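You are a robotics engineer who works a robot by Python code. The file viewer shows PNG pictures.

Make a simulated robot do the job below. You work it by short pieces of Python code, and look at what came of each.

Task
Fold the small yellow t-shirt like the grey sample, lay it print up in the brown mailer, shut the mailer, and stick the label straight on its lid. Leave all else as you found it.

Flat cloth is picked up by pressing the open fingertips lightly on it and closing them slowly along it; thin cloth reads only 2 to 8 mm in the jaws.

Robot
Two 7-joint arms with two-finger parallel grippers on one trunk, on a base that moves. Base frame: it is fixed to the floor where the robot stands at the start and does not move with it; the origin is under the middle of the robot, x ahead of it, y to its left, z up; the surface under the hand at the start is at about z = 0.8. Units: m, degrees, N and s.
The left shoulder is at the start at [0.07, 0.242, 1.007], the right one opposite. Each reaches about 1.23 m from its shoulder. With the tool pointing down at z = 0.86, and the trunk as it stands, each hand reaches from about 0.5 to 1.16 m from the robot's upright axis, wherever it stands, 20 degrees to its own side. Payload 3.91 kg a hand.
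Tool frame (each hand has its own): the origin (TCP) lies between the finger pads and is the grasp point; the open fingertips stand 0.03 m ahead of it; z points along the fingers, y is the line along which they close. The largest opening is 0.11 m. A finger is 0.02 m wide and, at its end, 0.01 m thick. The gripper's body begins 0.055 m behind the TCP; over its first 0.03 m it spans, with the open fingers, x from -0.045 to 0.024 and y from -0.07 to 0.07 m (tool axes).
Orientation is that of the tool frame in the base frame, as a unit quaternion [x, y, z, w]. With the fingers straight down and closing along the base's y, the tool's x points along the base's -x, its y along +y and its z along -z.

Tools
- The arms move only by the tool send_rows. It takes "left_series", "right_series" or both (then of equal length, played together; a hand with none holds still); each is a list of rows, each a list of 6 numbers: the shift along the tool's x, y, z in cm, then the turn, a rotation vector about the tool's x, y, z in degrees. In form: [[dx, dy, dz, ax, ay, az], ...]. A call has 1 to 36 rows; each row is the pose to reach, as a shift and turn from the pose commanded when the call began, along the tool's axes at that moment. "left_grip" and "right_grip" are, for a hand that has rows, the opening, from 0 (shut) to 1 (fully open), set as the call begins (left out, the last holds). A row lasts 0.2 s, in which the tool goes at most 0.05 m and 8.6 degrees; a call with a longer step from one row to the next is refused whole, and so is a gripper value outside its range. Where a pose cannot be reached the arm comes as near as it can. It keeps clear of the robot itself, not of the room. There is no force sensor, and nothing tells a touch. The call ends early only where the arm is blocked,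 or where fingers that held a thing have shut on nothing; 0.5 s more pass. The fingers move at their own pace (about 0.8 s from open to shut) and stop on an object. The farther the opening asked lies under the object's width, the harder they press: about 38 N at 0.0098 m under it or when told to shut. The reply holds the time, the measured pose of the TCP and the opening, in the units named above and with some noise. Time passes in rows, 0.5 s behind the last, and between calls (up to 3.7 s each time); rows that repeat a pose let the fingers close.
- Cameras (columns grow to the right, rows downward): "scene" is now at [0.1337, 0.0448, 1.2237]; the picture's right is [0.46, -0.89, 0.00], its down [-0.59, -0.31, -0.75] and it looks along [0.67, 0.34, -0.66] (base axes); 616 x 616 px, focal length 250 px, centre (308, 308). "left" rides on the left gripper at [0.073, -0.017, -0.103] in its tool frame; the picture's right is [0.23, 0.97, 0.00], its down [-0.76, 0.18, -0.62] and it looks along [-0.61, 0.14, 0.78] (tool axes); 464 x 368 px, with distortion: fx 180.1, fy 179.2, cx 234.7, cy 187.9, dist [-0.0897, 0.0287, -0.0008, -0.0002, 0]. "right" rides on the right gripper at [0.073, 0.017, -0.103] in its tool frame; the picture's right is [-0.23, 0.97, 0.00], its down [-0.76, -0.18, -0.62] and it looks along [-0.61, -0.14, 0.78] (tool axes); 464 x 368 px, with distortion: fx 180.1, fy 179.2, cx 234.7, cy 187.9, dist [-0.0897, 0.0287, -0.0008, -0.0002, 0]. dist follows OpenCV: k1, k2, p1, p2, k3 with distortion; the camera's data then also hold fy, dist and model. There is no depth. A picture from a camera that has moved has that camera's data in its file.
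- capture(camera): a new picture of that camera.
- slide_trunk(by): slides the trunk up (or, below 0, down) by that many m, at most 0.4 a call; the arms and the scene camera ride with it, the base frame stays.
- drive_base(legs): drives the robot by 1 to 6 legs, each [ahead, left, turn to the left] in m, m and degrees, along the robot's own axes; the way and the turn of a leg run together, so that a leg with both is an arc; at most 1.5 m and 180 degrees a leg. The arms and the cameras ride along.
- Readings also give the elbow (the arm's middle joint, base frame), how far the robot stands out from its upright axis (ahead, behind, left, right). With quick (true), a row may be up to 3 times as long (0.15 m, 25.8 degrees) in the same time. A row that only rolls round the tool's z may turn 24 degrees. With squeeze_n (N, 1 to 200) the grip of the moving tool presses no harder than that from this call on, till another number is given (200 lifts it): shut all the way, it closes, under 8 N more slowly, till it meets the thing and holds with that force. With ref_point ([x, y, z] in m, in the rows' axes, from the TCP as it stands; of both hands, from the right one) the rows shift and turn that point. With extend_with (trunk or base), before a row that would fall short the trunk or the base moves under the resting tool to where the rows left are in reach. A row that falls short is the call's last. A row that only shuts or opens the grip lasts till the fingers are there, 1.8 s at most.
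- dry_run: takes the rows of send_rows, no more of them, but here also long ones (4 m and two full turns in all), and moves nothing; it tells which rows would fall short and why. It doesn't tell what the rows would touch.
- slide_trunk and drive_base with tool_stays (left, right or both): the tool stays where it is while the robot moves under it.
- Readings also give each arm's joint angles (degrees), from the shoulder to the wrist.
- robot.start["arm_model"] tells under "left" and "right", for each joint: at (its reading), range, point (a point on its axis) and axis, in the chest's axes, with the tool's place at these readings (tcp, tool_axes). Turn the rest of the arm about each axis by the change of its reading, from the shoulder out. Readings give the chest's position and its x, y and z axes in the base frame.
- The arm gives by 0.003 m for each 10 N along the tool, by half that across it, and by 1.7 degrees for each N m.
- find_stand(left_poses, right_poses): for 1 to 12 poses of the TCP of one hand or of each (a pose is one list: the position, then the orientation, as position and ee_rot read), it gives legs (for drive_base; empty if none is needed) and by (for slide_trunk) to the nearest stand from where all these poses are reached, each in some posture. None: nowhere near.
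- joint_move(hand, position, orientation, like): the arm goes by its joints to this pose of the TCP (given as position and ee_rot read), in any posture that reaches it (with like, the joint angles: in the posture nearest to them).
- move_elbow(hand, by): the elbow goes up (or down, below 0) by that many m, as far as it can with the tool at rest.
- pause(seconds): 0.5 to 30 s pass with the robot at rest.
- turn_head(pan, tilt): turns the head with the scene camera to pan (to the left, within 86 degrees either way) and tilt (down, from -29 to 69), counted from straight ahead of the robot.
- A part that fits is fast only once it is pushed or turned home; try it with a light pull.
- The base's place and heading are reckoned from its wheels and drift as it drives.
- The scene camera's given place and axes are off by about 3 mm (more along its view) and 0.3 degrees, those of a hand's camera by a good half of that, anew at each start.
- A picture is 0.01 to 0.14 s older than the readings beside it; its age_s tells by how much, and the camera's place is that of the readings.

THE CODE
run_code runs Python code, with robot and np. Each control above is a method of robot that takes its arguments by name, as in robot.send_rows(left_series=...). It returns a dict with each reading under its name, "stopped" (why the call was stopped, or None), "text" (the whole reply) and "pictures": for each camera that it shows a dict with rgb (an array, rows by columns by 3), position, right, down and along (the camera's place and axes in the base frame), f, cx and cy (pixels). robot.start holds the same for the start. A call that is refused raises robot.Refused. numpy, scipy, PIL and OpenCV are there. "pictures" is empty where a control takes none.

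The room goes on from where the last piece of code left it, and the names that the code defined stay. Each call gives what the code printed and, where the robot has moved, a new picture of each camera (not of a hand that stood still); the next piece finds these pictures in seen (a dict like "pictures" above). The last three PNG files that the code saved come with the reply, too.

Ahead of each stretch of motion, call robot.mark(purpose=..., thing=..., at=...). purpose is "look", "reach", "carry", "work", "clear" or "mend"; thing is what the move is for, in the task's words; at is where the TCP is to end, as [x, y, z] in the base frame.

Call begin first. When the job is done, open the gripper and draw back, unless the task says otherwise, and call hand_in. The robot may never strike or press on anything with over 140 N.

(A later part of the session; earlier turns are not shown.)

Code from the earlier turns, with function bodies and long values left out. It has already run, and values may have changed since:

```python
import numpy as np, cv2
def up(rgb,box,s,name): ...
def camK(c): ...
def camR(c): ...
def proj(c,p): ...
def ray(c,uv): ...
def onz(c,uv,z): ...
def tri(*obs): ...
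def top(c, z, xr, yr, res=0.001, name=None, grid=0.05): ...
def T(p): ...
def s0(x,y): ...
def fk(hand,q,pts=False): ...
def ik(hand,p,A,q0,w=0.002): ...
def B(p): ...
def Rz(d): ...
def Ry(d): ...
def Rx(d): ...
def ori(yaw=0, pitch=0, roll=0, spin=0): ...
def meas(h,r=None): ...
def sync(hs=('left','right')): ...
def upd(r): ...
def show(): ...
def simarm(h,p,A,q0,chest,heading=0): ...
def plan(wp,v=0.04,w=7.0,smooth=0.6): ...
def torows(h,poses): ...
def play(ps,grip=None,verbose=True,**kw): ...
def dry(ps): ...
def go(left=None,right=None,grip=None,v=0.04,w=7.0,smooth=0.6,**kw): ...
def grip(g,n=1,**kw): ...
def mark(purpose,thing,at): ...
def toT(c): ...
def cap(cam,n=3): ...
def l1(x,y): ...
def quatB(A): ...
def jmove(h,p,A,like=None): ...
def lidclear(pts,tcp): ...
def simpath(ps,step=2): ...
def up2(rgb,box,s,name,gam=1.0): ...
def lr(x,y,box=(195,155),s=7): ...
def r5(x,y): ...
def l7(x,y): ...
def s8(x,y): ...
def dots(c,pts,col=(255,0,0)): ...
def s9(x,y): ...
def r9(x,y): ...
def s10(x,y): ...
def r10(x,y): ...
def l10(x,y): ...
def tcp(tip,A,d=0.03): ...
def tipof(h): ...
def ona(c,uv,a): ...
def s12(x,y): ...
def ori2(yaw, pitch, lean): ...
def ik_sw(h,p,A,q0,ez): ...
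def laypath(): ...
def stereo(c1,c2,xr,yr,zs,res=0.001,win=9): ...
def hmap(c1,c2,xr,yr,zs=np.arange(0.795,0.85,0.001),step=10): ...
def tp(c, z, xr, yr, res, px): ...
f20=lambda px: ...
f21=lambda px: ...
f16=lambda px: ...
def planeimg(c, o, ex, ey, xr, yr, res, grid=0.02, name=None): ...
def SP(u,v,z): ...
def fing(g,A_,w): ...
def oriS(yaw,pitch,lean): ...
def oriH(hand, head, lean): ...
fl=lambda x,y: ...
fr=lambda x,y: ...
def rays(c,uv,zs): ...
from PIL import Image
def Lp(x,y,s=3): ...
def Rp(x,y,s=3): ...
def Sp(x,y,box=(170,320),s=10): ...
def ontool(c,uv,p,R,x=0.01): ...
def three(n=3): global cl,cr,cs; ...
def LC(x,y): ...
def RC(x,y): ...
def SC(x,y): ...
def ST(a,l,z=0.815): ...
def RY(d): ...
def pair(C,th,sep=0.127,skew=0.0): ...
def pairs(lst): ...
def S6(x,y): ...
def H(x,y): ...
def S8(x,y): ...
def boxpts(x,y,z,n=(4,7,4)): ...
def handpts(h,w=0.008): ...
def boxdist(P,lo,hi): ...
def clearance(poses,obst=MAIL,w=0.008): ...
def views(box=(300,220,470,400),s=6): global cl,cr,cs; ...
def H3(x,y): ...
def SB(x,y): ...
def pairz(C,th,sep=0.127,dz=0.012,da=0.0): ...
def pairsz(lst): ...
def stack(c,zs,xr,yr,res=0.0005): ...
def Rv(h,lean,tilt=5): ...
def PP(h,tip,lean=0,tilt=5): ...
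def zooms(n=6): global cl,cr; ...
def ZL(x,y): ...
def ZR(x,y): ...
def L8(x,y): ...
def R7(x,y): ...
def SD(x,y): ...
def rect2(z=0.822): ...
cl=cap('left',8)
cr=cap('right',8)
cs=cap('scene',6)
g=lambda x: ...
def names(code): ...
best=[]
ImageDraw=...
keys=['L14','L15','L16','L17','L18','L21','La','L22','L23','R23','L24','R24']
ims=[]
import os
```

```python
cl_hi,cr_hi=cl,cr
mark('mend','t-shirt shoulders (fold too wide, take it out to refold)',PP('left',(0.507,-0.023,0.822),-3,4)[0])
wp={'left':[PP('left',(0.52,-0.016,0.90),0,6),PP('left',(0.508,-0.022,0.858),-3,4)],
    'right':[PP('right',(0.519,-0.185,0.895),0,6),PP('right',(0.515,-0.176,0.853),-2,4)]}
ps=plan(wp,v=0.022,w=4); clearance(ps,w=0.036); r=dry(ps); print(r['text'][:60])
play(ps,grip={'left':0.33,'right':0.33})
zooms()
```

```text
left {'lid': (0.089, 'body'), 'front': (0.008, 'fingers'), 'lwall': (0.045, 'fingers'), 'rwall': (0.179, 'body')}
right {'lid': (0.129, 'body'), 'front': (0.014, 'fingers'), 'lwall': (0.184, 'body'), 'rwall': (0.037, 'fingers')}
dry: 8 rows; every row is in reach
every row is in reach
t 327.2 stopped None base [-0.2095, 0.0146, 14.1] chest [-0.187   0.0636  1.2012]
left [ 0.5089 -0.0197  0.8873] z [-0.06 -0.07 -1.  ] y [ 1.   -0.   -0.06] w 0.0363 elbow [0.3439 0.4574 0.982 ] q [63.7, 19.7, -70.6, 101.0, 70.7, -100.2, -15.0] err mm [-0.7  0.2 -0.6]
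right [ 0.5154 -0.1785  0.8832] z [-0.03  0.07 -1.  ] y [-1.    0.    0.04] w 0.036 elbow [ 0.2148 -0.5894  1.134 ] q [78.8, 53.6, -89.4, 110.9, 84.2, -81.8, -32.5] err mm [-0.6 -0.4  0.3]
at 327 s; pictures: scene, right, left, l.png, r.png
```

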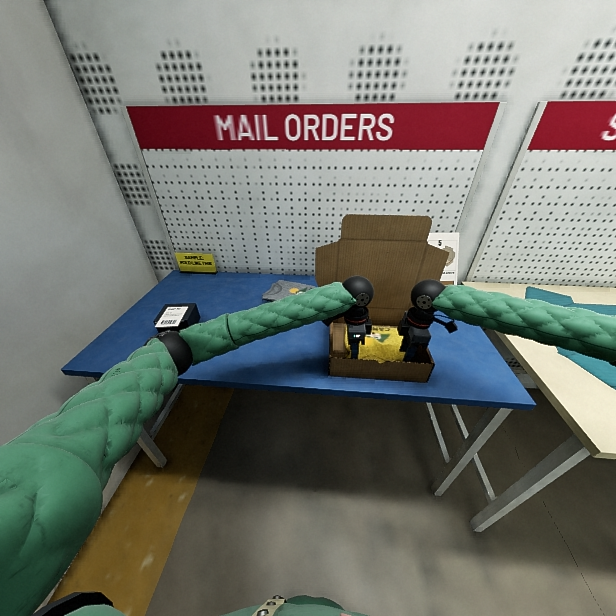

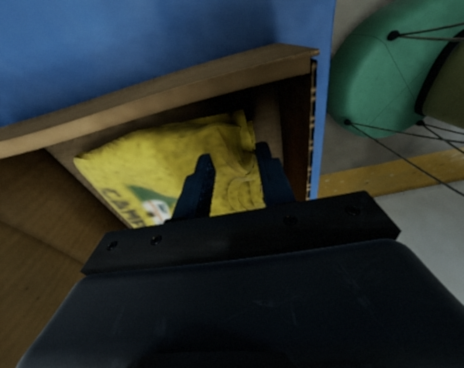

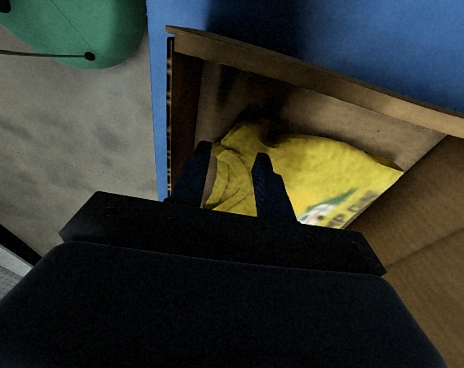

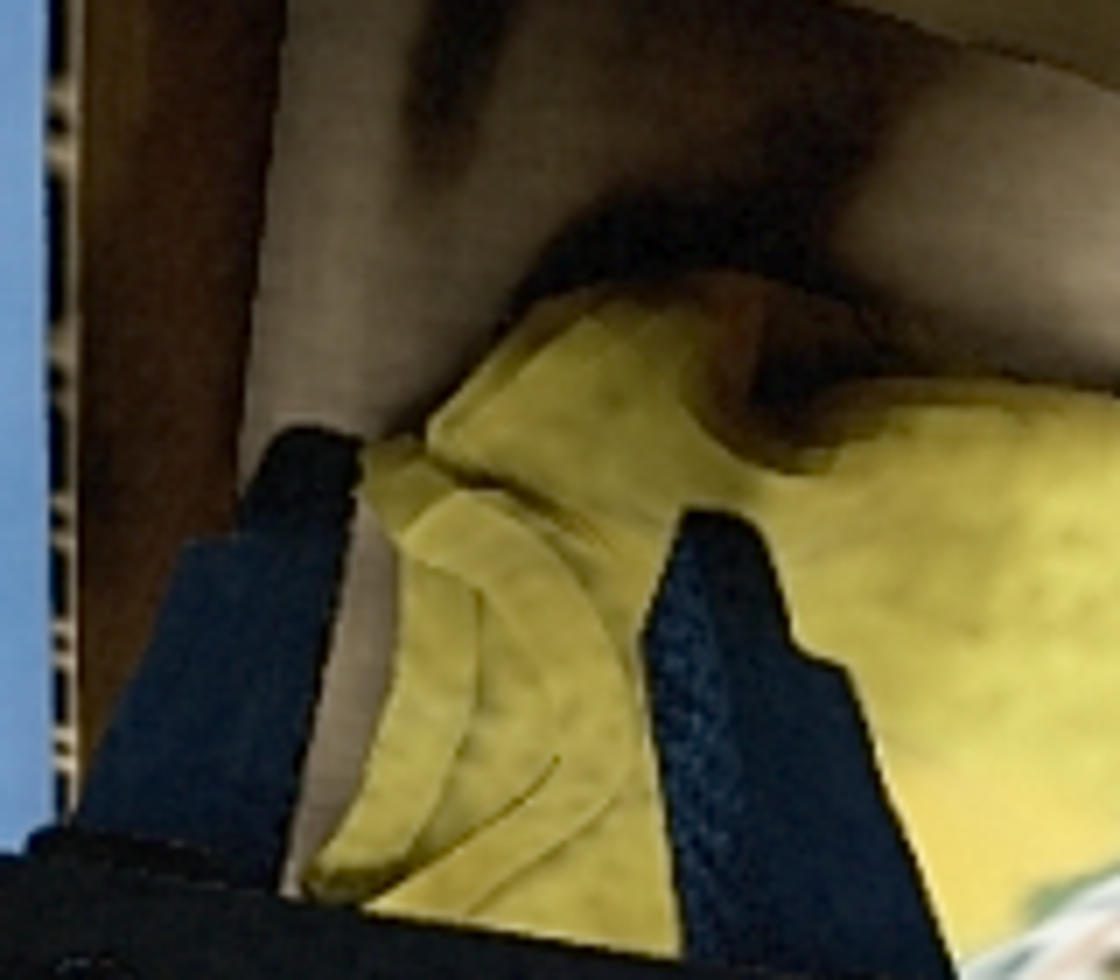

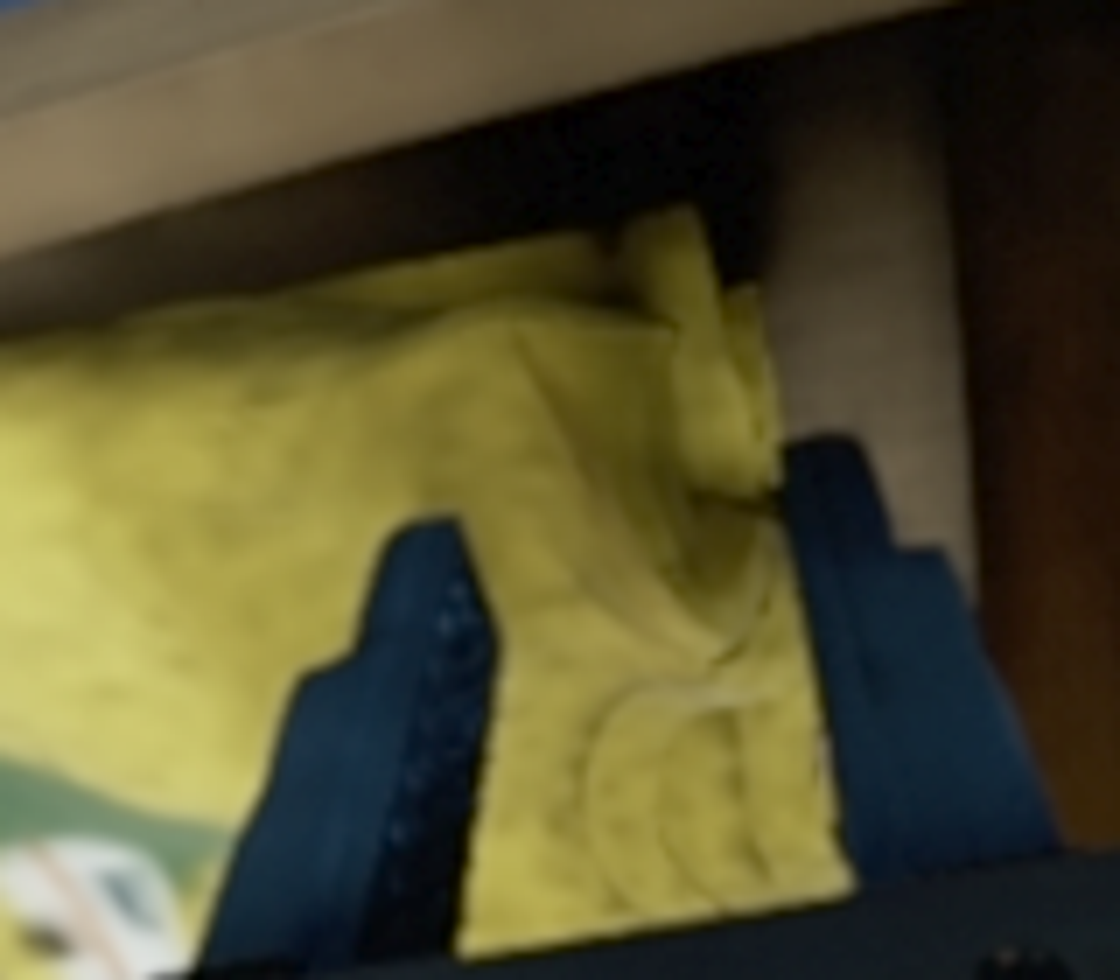

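```python
def R7b(x,y): return (130+(x+.5)/7-.5,80+(y+.5)/7-.5)
print('L collar seam',tri((cl,ZL(430,440)),(cl_hi,H3(523,343))))
print('L notch',tri((cl,ZL(790,468)),(cl_hi,H3(617,337))))
print('L collar pt',tri((cl,ZL(400,540)),(cl_hi,H3(520,373))))
print('R ridge',tri((cr,ZR(520,328)),(cr_hi,R7b(803,157))))
print('R corner',tri((cr,ZR(672,330)),(cr_hi,R7b(903,158))))
print('R collar seam',tri((cr,ZR(715,660)),(cr_hi,R7b(925,420))))
print('R hem corner',tri((cr,ZR(692,207)),(cr_hi,R7b(932,78))))
```

```text
L collar seam (array([ 0.49127094, -0.0289542 ,  0.82454654]), [0.0004761533983348322, 0.00047615339833471693])
L notch (array([ 0.53542249, -0.00770016,  0.8466774 ]), [0.0008049155676093197, 0.0008049155676092668])
L collar pt (array([ 0.48986771, -0.0449358 ,  0.82603858]), [0.00012519523466423985, 0.00012519523466425698])
R ridge (array([ 0.52527665, -0.19038209,  0.81092142]), [0.0007253606493276891, 0.0007253606493277289])
R corner (array([ 0.50967267, -0.09736562,  0.61036248]), [0.0013423387612830602, 0.0013423387612829854])
R collar seam (array([ 0.50886207, -0.14142264,  0.83332418]), [0.00039978983749074353, 0.00039978983749064547])
R hem corner (array([ 0.4983033 , -0.19105064,  0.7845176 ]), [2.793045774129948e-05, 2.7930457741368134e-05])
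at 327 s; pictures: none, as the robot has not moved
```

```python
wp={'left':[PP('left',(0.507,-0.020,0.835),-4,4),PP('left',(0.507,-0.020,0.8198),-4,4)],
    'right':[PP('right',(0.520,-0.176,0.833),-1,4),PP('right',(0.520,-0.176,0.8165),-1,4)]}
ps=plan(wp,v=0.011,w=4); clearance(ps,w=0.036)
play(ps,verbose=False)
go(left=[PP('left',(0.517,-0.020,0.8198),-4,4)],right=[PP('right',(0.530,-0.176,0.816),-1,4)],grip={'left':0,'right':0},v=0.0018,smooth=0,verbose=False)
go(left=[PP('left',(0.54,-0.021,0.865),5,4)],right=[PP('right',(0.55,-0.176,0.862),5,4)],v=0.013)
zooms()
```

```text
left {'lid': (0.137, 'body'), 'front': (0.007, 'fingers'), 'lwall': (0.032, 'body'), 'rwall': (0.174, 'body')}
right {'lid': (0.13, 'body'), 'front': (0.013, 'body'), 'lwall': (0.178, 'body'), 'rwall': (0.028, 'body')}
t 332.1 stopped None base [-0.2095, 0.0146, 14.1] chest [-0.1867  0.0637  1.2015]
left [ 0.5374 -0.019   0.8942] z [ 0.08 -0.07 -0.99] y [ 1.   -0.01  0.08] w 0.0023 elbow [0.3475 0.4596 0.993 ] q [65.0, 19.9, -71.5, 100.9, 64.1, -97.5, -16.4] err mm [-0.  -0.1 -0.6]
right [ 0.5476 -0.1783  0.8918] z [ 0.08  0.07 -0.99] y [-1.    0.   -0.08] w 0.0033 elbow [ 0.2199 -0.5856  1.138 ] q [79.4, 53.0, -89.1, 109.8, 79.0, -79.0, -32.6] err mm [ 0.2 -0.2 -0. ]
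at 332 s; pictures: scene, right, left, l.png, r.png
```

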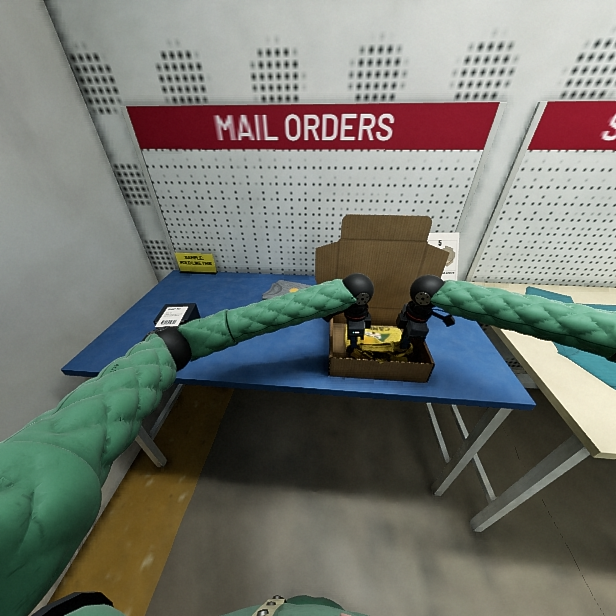

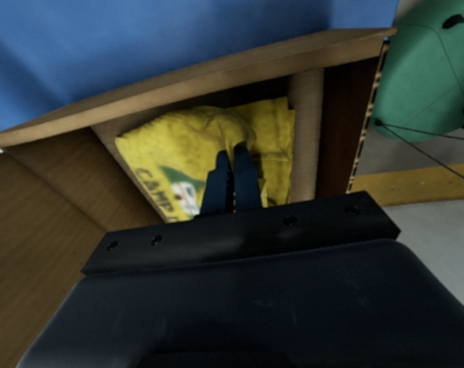

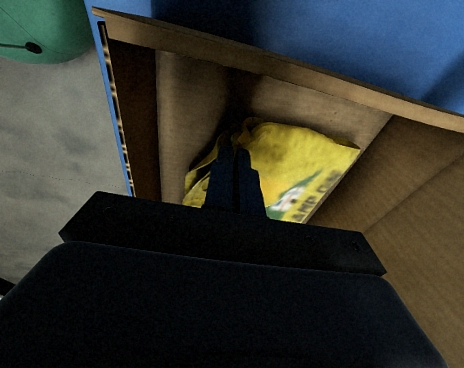

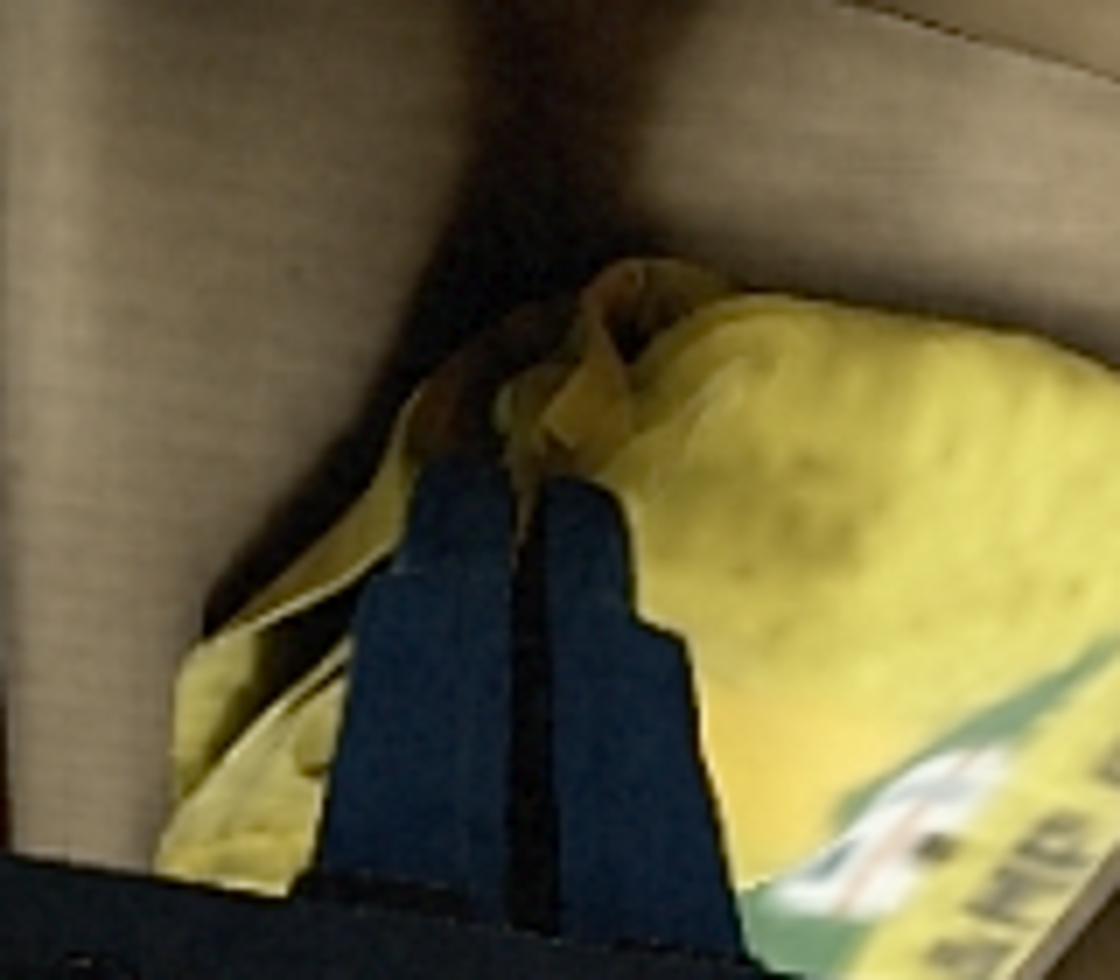

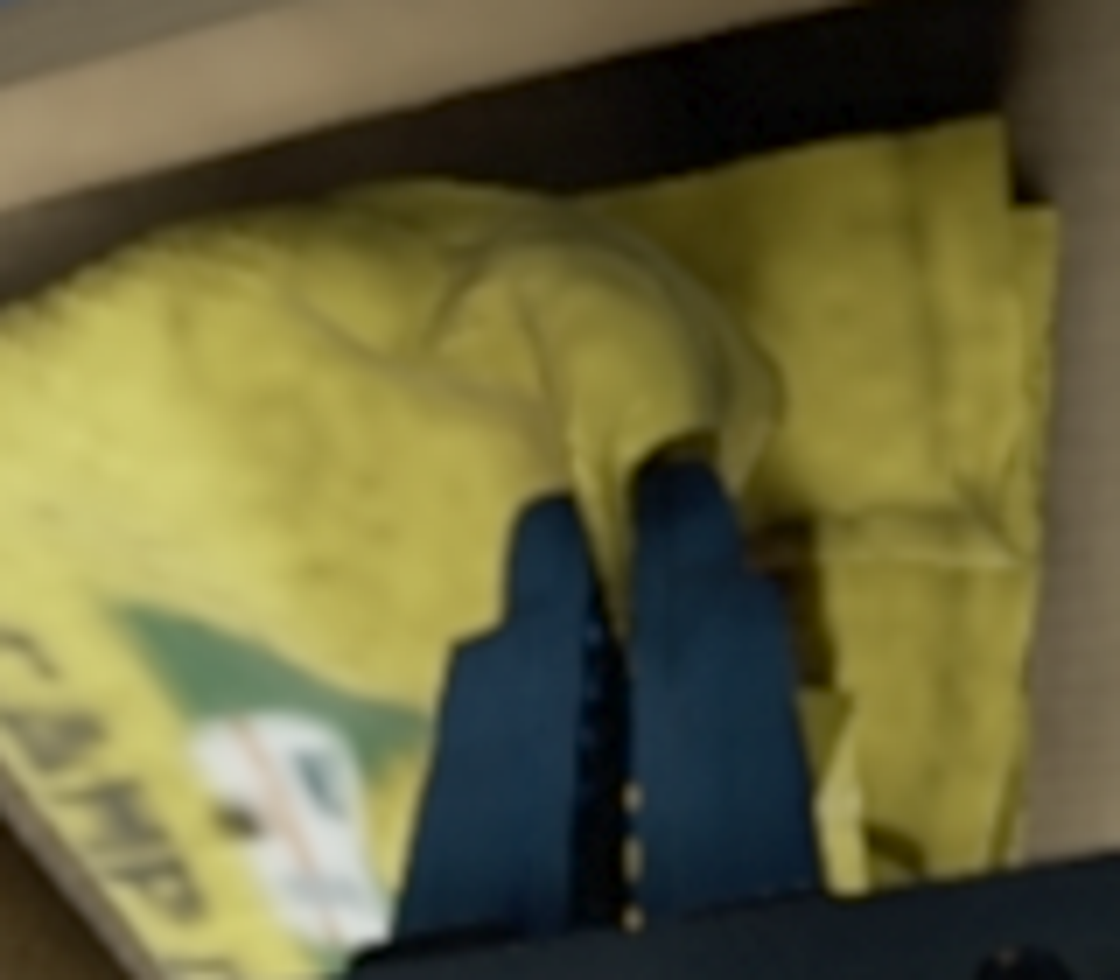

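```python
cs=cap('scene',8); up2(cs['rgb'],(325,310,435,380),11,'s.png',0.6)
Image.fromarray((255*(cl['rgb'][100:215,170:290]/255.)**0.5).clip(0,255).astype(np.uint8)).resize((120*9,115*9),Image.BICUBIC).save('l.png')
Image.fromarray((255*(cr['rgb'][140:215,220:310]/255.)**0.6).clip(0,255).astype(np.uint8)).resize((90*9,75*9),Image.BICUBIC).save('r.png')
```

```text
at 332 s; pictures: s.png, l.png, r.png
```

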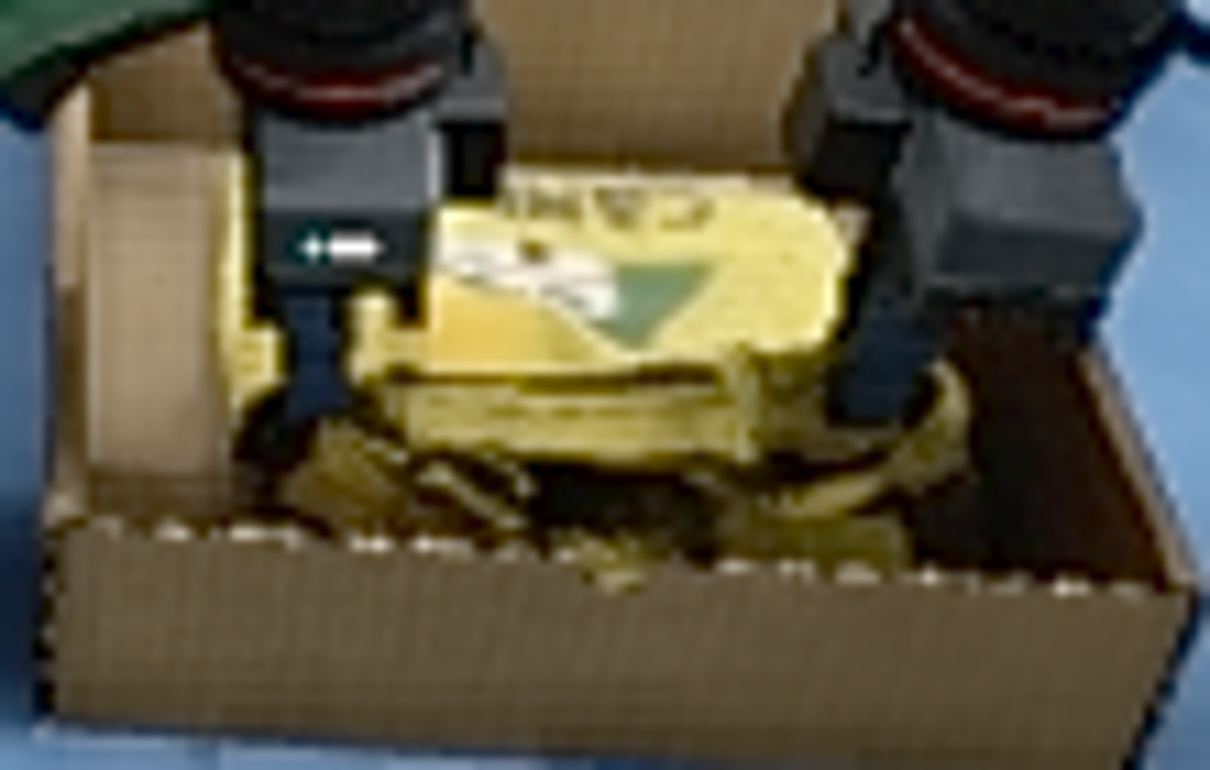

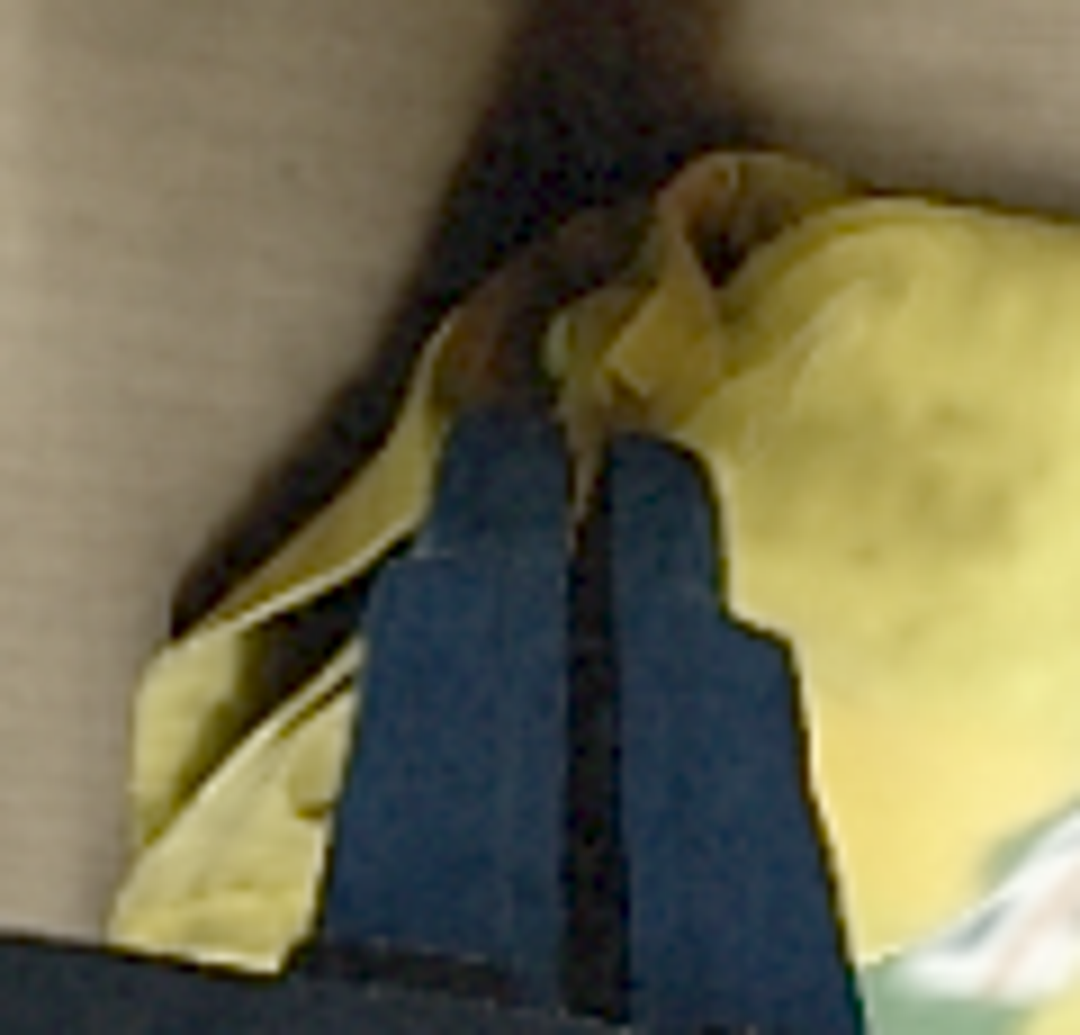

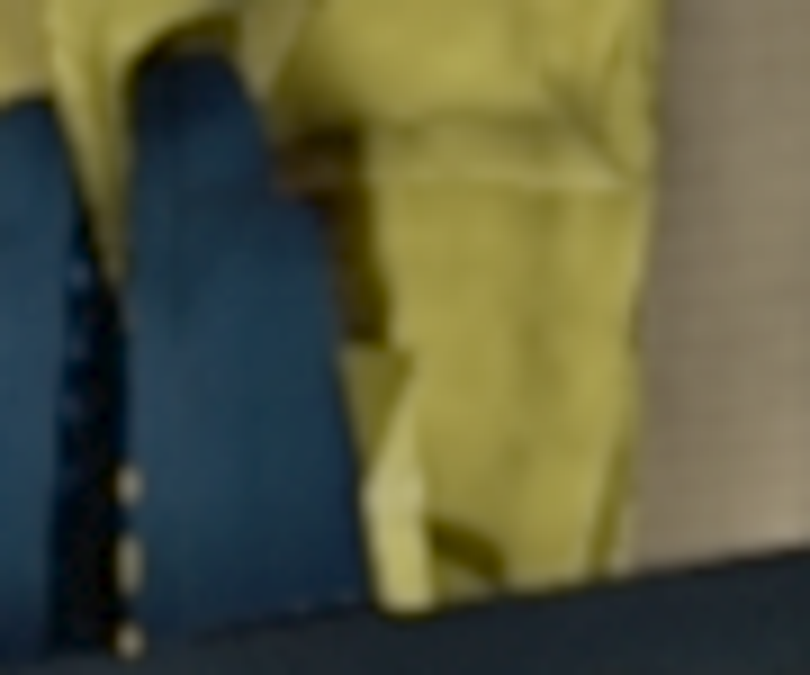

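```python
mark('mend','t-shirt left shoulder (hem caught with it)',PP('left',(0.53,-0.021,0.852),0,4)[0])
go(left=[PP('left',(0.528,-0.021,0.852),0,4)],grip={'left':0.3},v=0.004,verbose=False)
zooms(); cs=cap('scene',8); up2(cs['rgb'],(325,310,435,380),11,'s.png',0.6); show()
```

```text
t 333.9 stopped None base [-0.2095, 0.0146, 14.1] chest [-0.1867  0.0637  1.2015]
left [ 0.5277 -0.0189  0.8817] z [-0.   -0.07 -1.  ] y [ 1. -0. -0.] w 0.0333 elbow [0.3448 0.4572 0.983 ] q [63.8, 19.6, -71.0, 99.8, 67.5, -98.6, -16.7] err mm [-0.3 -0.  -0.2]
right [ 0.5473 -0.1783  0.8923] z [ 0.09  0.07 -0.99] y [-1.    0.   -0.09] w 0.0033 elbow [ 0.2187 -0.5863  1.138 ] q [79.4, 53.1, -89.0, 110.0, 78.7, -78.7, -32.5] err mm [-0.1 -0.2  0.5]
at 334 s; pictures: scene, left, l.png, r.png, s.png
```

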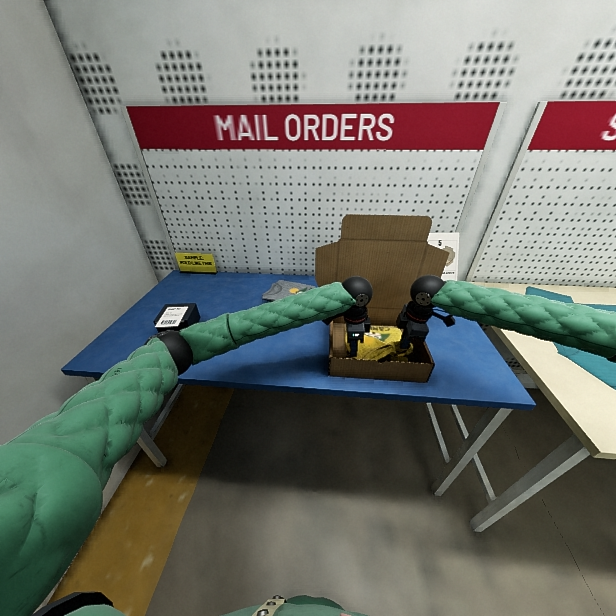

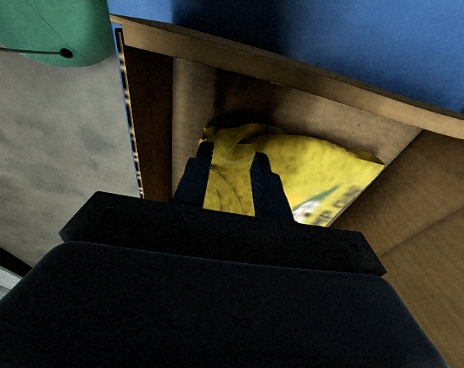

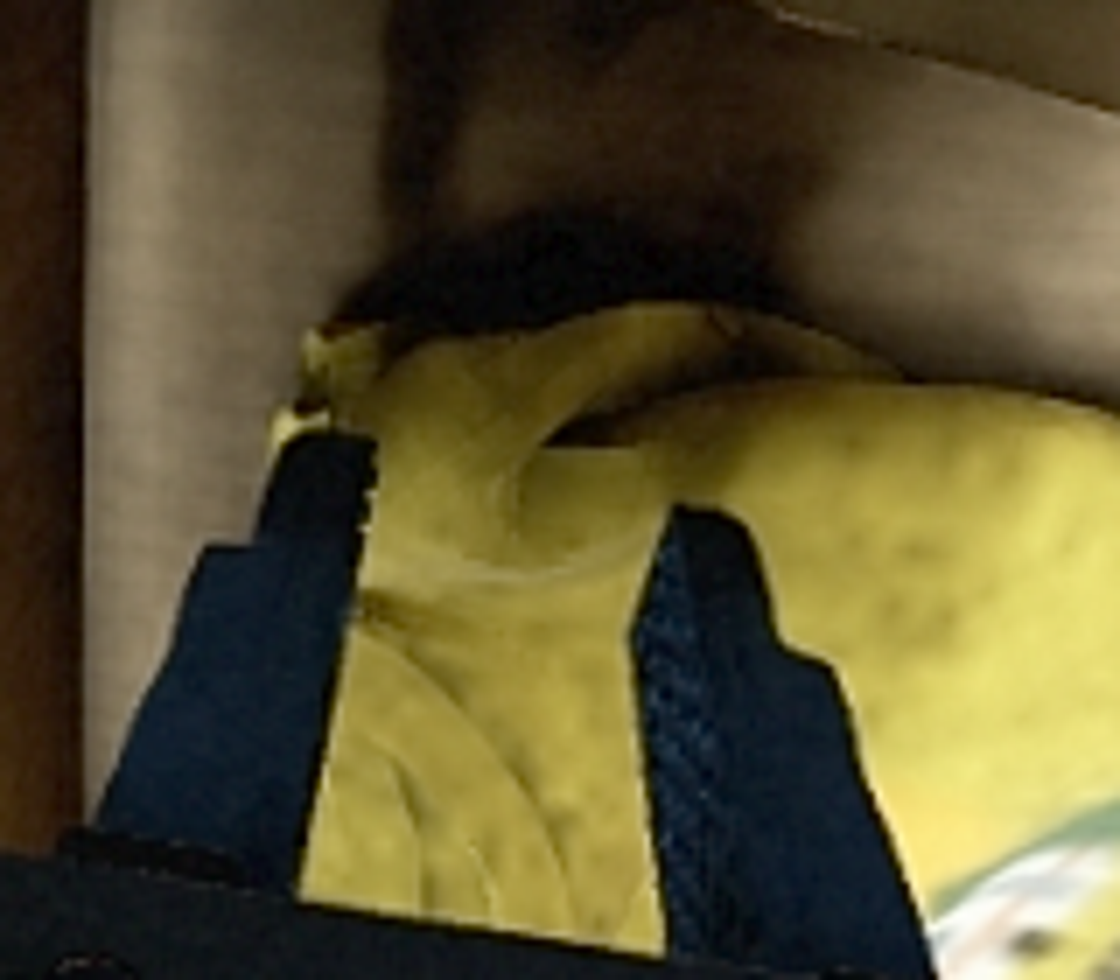

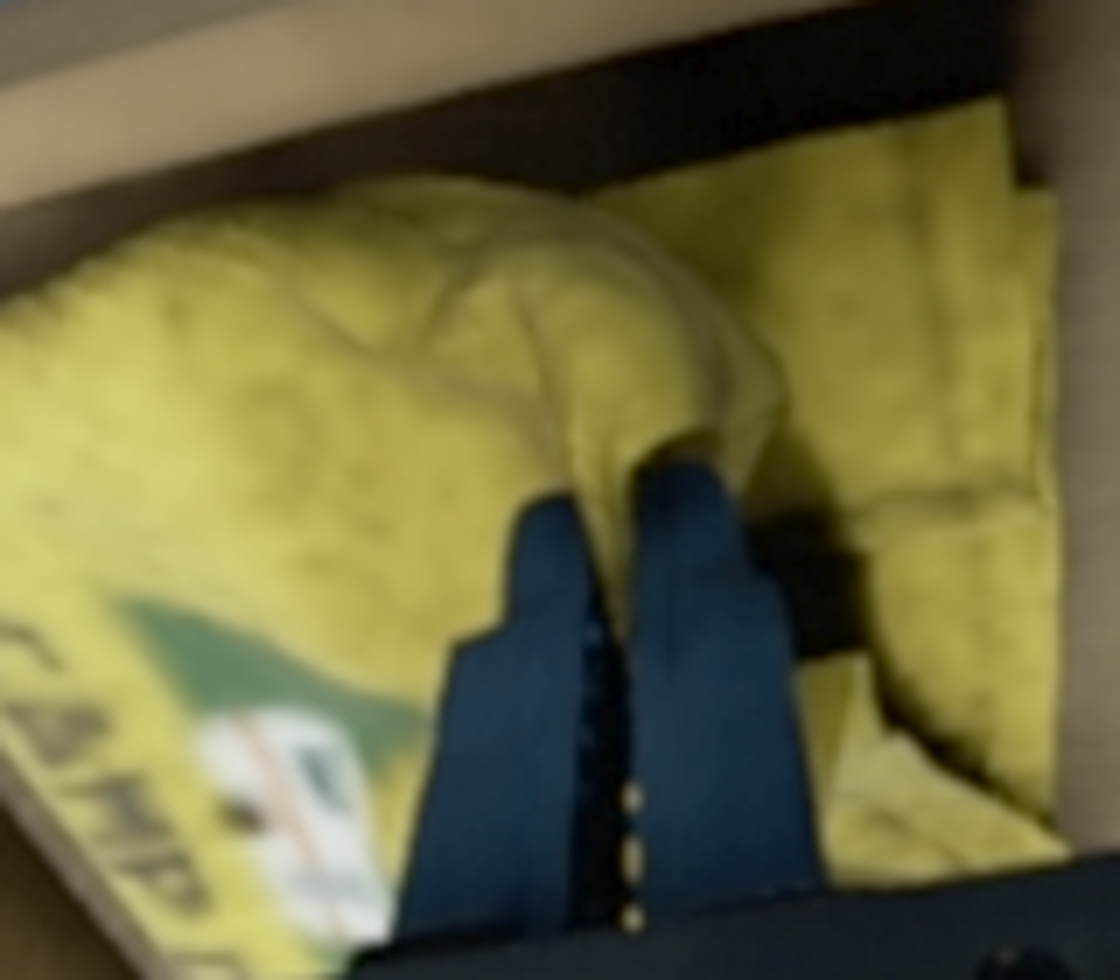

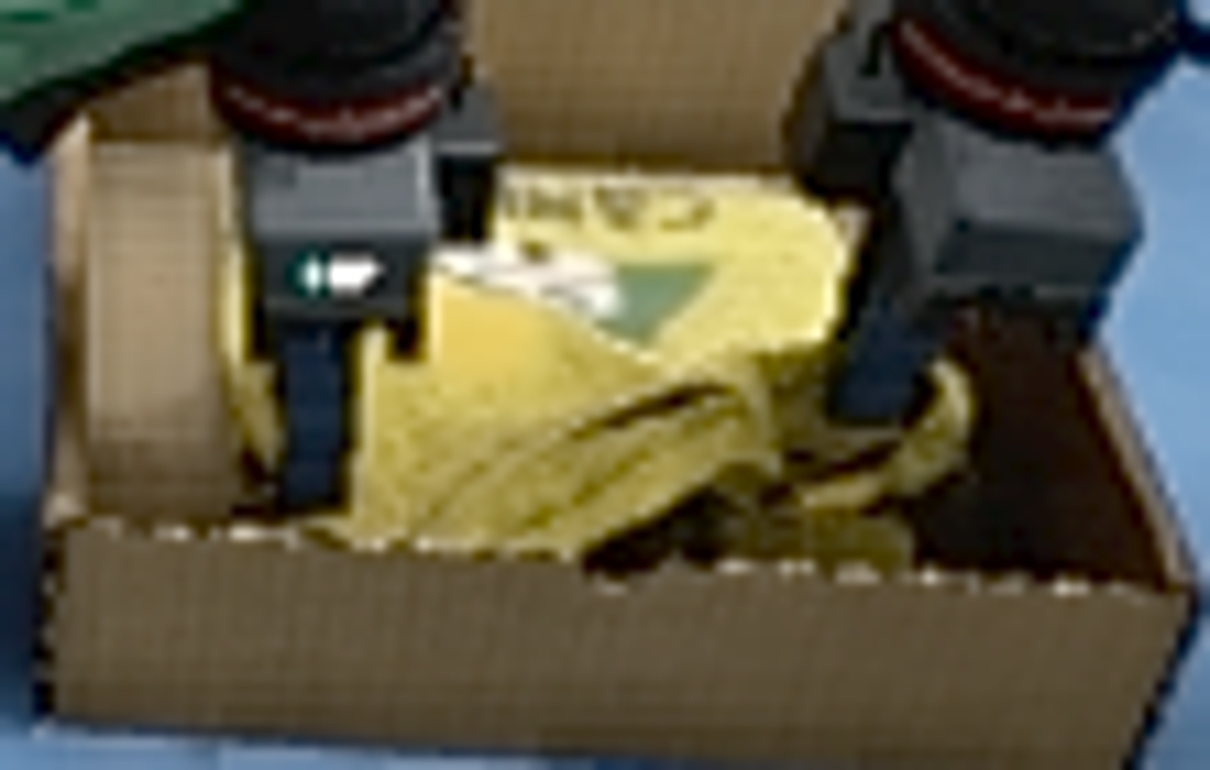

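```python
go(left=[PP('left',(0.520,-0.029,0.845),0,4),PP('left',(0.519,-0.029,0.8235),0,4)],v=0.011,verbose=False)
go(left=[PP('left',(0.521,-0.029,0.8235),0,4)],grip={'left':0},v=0.0005,smooth=0,verbose=False)
go(left=[PP('left',(0.555,-0.028,0.88),8,4)],right=[PP('right',(0.56,-0.176,0.878),8,4)],v=0.015)
zooms(); cs=cap('scene',8); up2(cs['rgb'],(325,310,435,380),11,'s.png',0.6)
```

```text
t 339.9 stopped None base [-0.2095, 0.0146, 14.1] chest [-0.1868  0.0636  1.2007]
left [ 0.5509 -0.0263  0.9098] z [ 0.14 -0.07 -0.99] y [0.99 0.   0.14] w 0.0023 elbow [0.3553 0.4535 1.006 ] q [66.8, 19.3, -72.0, 100.4, 62.4, -96.9, -16.2] err mm [ 0.1 -0.4  0.2]
right [ 0.5557 -0.1786  0.9077] z [ 0.14  0.07 -0.99] y [-0.99  0.   -0.14] w 0.0033 elbow [ 0.2182 -0.5883  1.142 ] q [80.1, 53.4, -88.2, 110.4, 77.4, -78.3, -32.5] err mm [-0.1 -0.5  0.1]
at 340 s; pictures: scene, right, left, l.png, r.png, s.png
```

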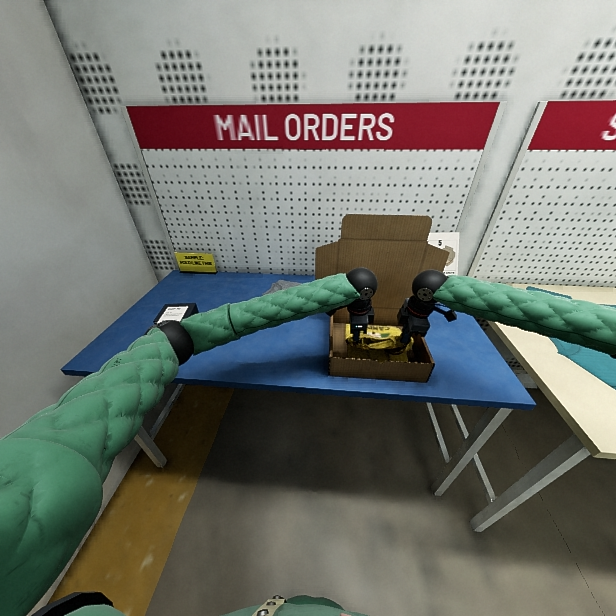

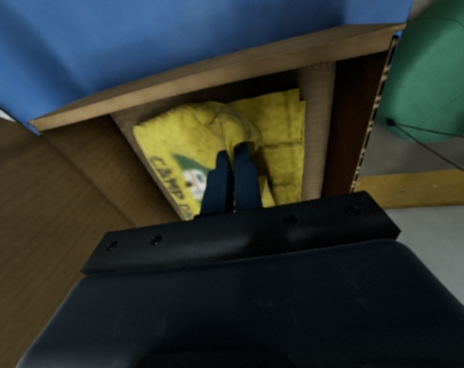

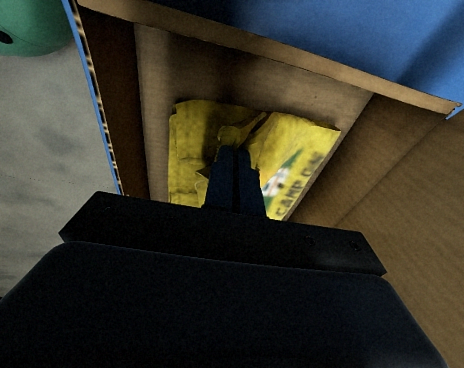

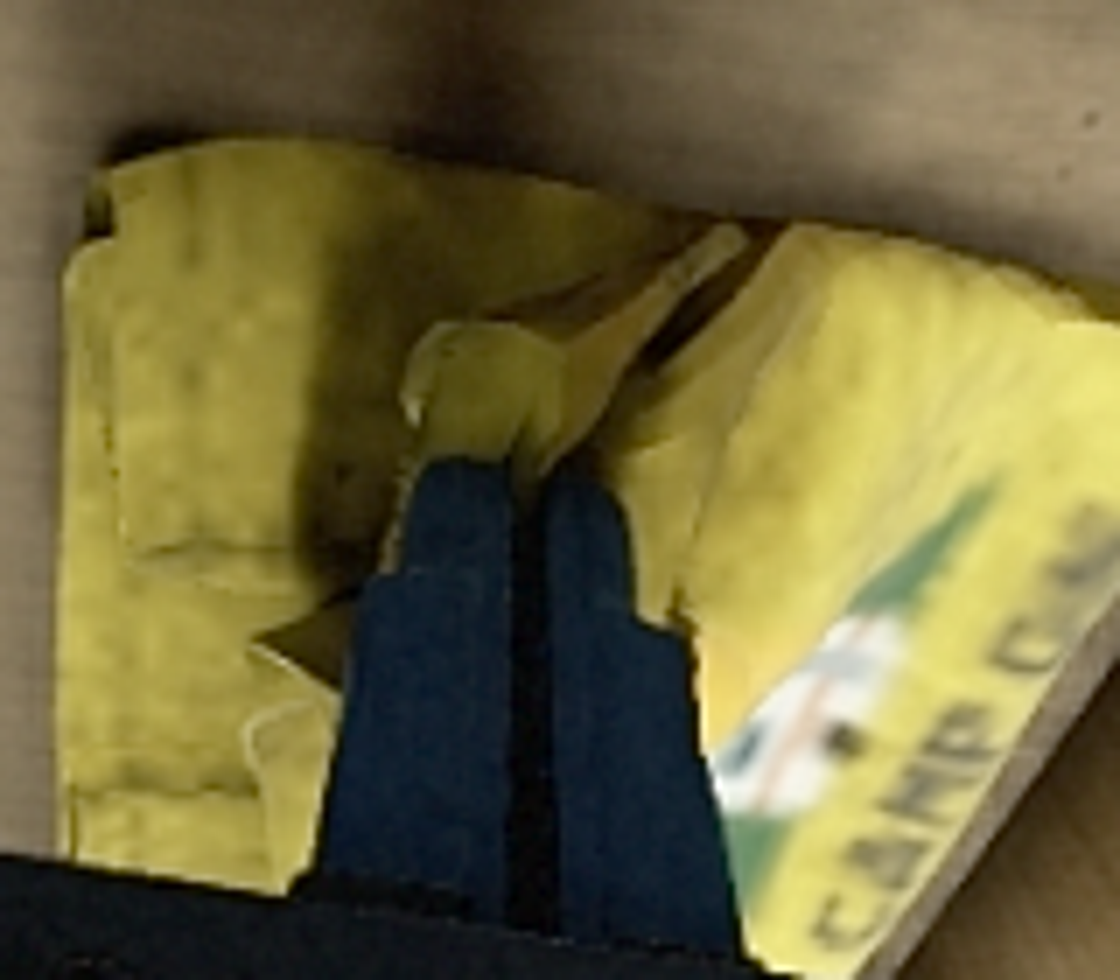

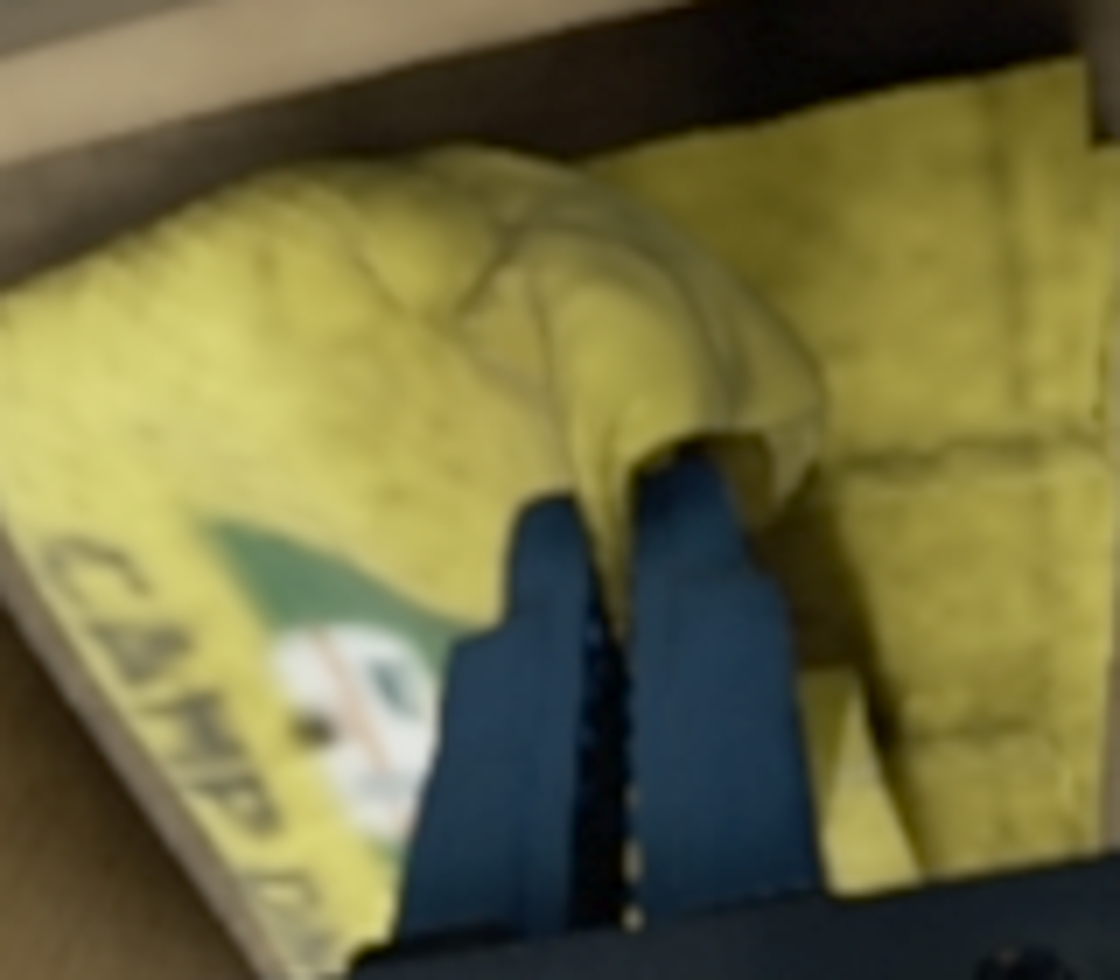

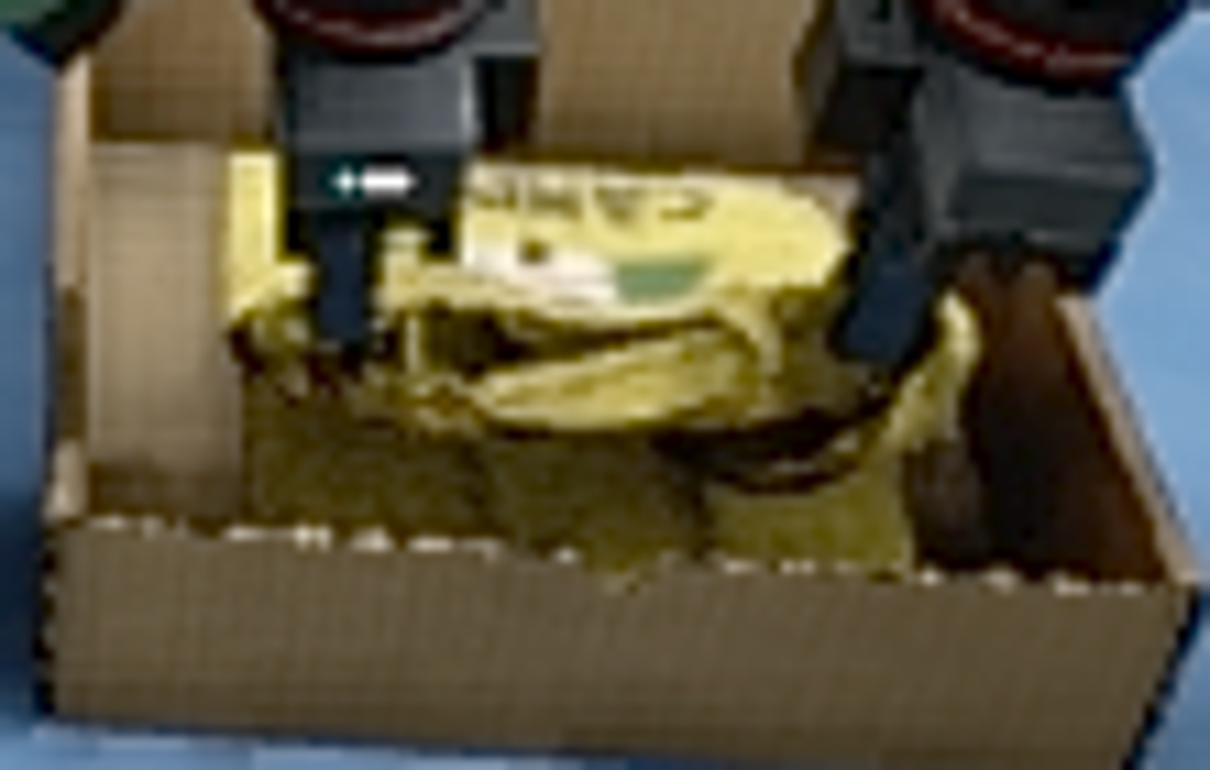

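```python
def two(C,lean,tilt=6,sep=0.15):
    return {h:PP(h,(C[0],C[1]+s*sep/2,C[2]),lean,tilt) for h,s in (('left',1),('right',-1))}
def twos(lst):
    P=[two(*x) for x in lst]; return {h:[p[h] for p in P] for h in ('left','right')}
lift=[((0.625,-0.102,0.97),25,6,0.15),((0.625,-0.10,1.07),35,6,0.15),((0.57,-0.095,1.20),46,7,0.15),((0.54,-0.07,1.31),55,8,0.15),((0.51,0.15,1.325),55,8,0.15),((0.46,0.39,1.25),52,8,0.15)]
ps=plan(twos(lift),v=0.032,w=5); print(len(ps['left'])); clearance(ps); r=dry(ps); print(r['text'][:200]); simpath(ps)
if 'every row' in r['text']:
    mark('mend','t-shirt out of the mailer, onto the table to refold',ps['left'][-1][0])
    play(ps)
    views((150,130,350,400),4)
```

```text
32
left {'lid': (0.072, 'body'), 'front': (0.07, 'body'), 'lwall': (0.058, 'fingers'), 'rwall': (0.181, 'body')}
right {'lid': (0.072, 'body'), 'front': (0.069, 'body'), 'lwall': (0.192, 'body'), 'rwall': (0.045, 'fingers')}
dry: 32 rows; every row is in reach
every row is in reach
left q [ 72.  83. -46. 132.  73. -69. -43.] elbow [-0.03  0.84  1.2 ] lid clear -0.021 ik err 0.0 lmax 0.84
right q [104.   6. -82. 111.  54. -98.   7.] elbow [ 0.4  -0.2   1.34] lid clear -0.023 ik err 0.0 lmax 0.29
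t 347.5 stopped None base [-0.2095, 0.0146, 14.1] chest [-0.1896  0.072   1.2008]
left [0.4366 0.4693 1.2677] z [ 0.78 -0.14 -0.61] y [ 0.61 -0.    0.79] w 0.0023 elbow [-0.0214  0.8401  1.193 ] q [71.0, 81.6, -43.4, 133.2, 72.2, -72.1, -41.5] err mm [ 0.   0.1 -0.6]
right [0.4361 0.31   1.2688] z [ 0.78  0.14 -0.61] y [-0.62 -0.   -0.79] w 0.0033 elbow [ 0.3935 -0.2074  1.342 ] q [104.4, 7.2, -80.9, 113.0, 54.4, -98.3, 7.3] err mm [-0.4 -0.8  0.5]
at 348 s; pictures: scene, right, left, l.png, r.png, s.png
```

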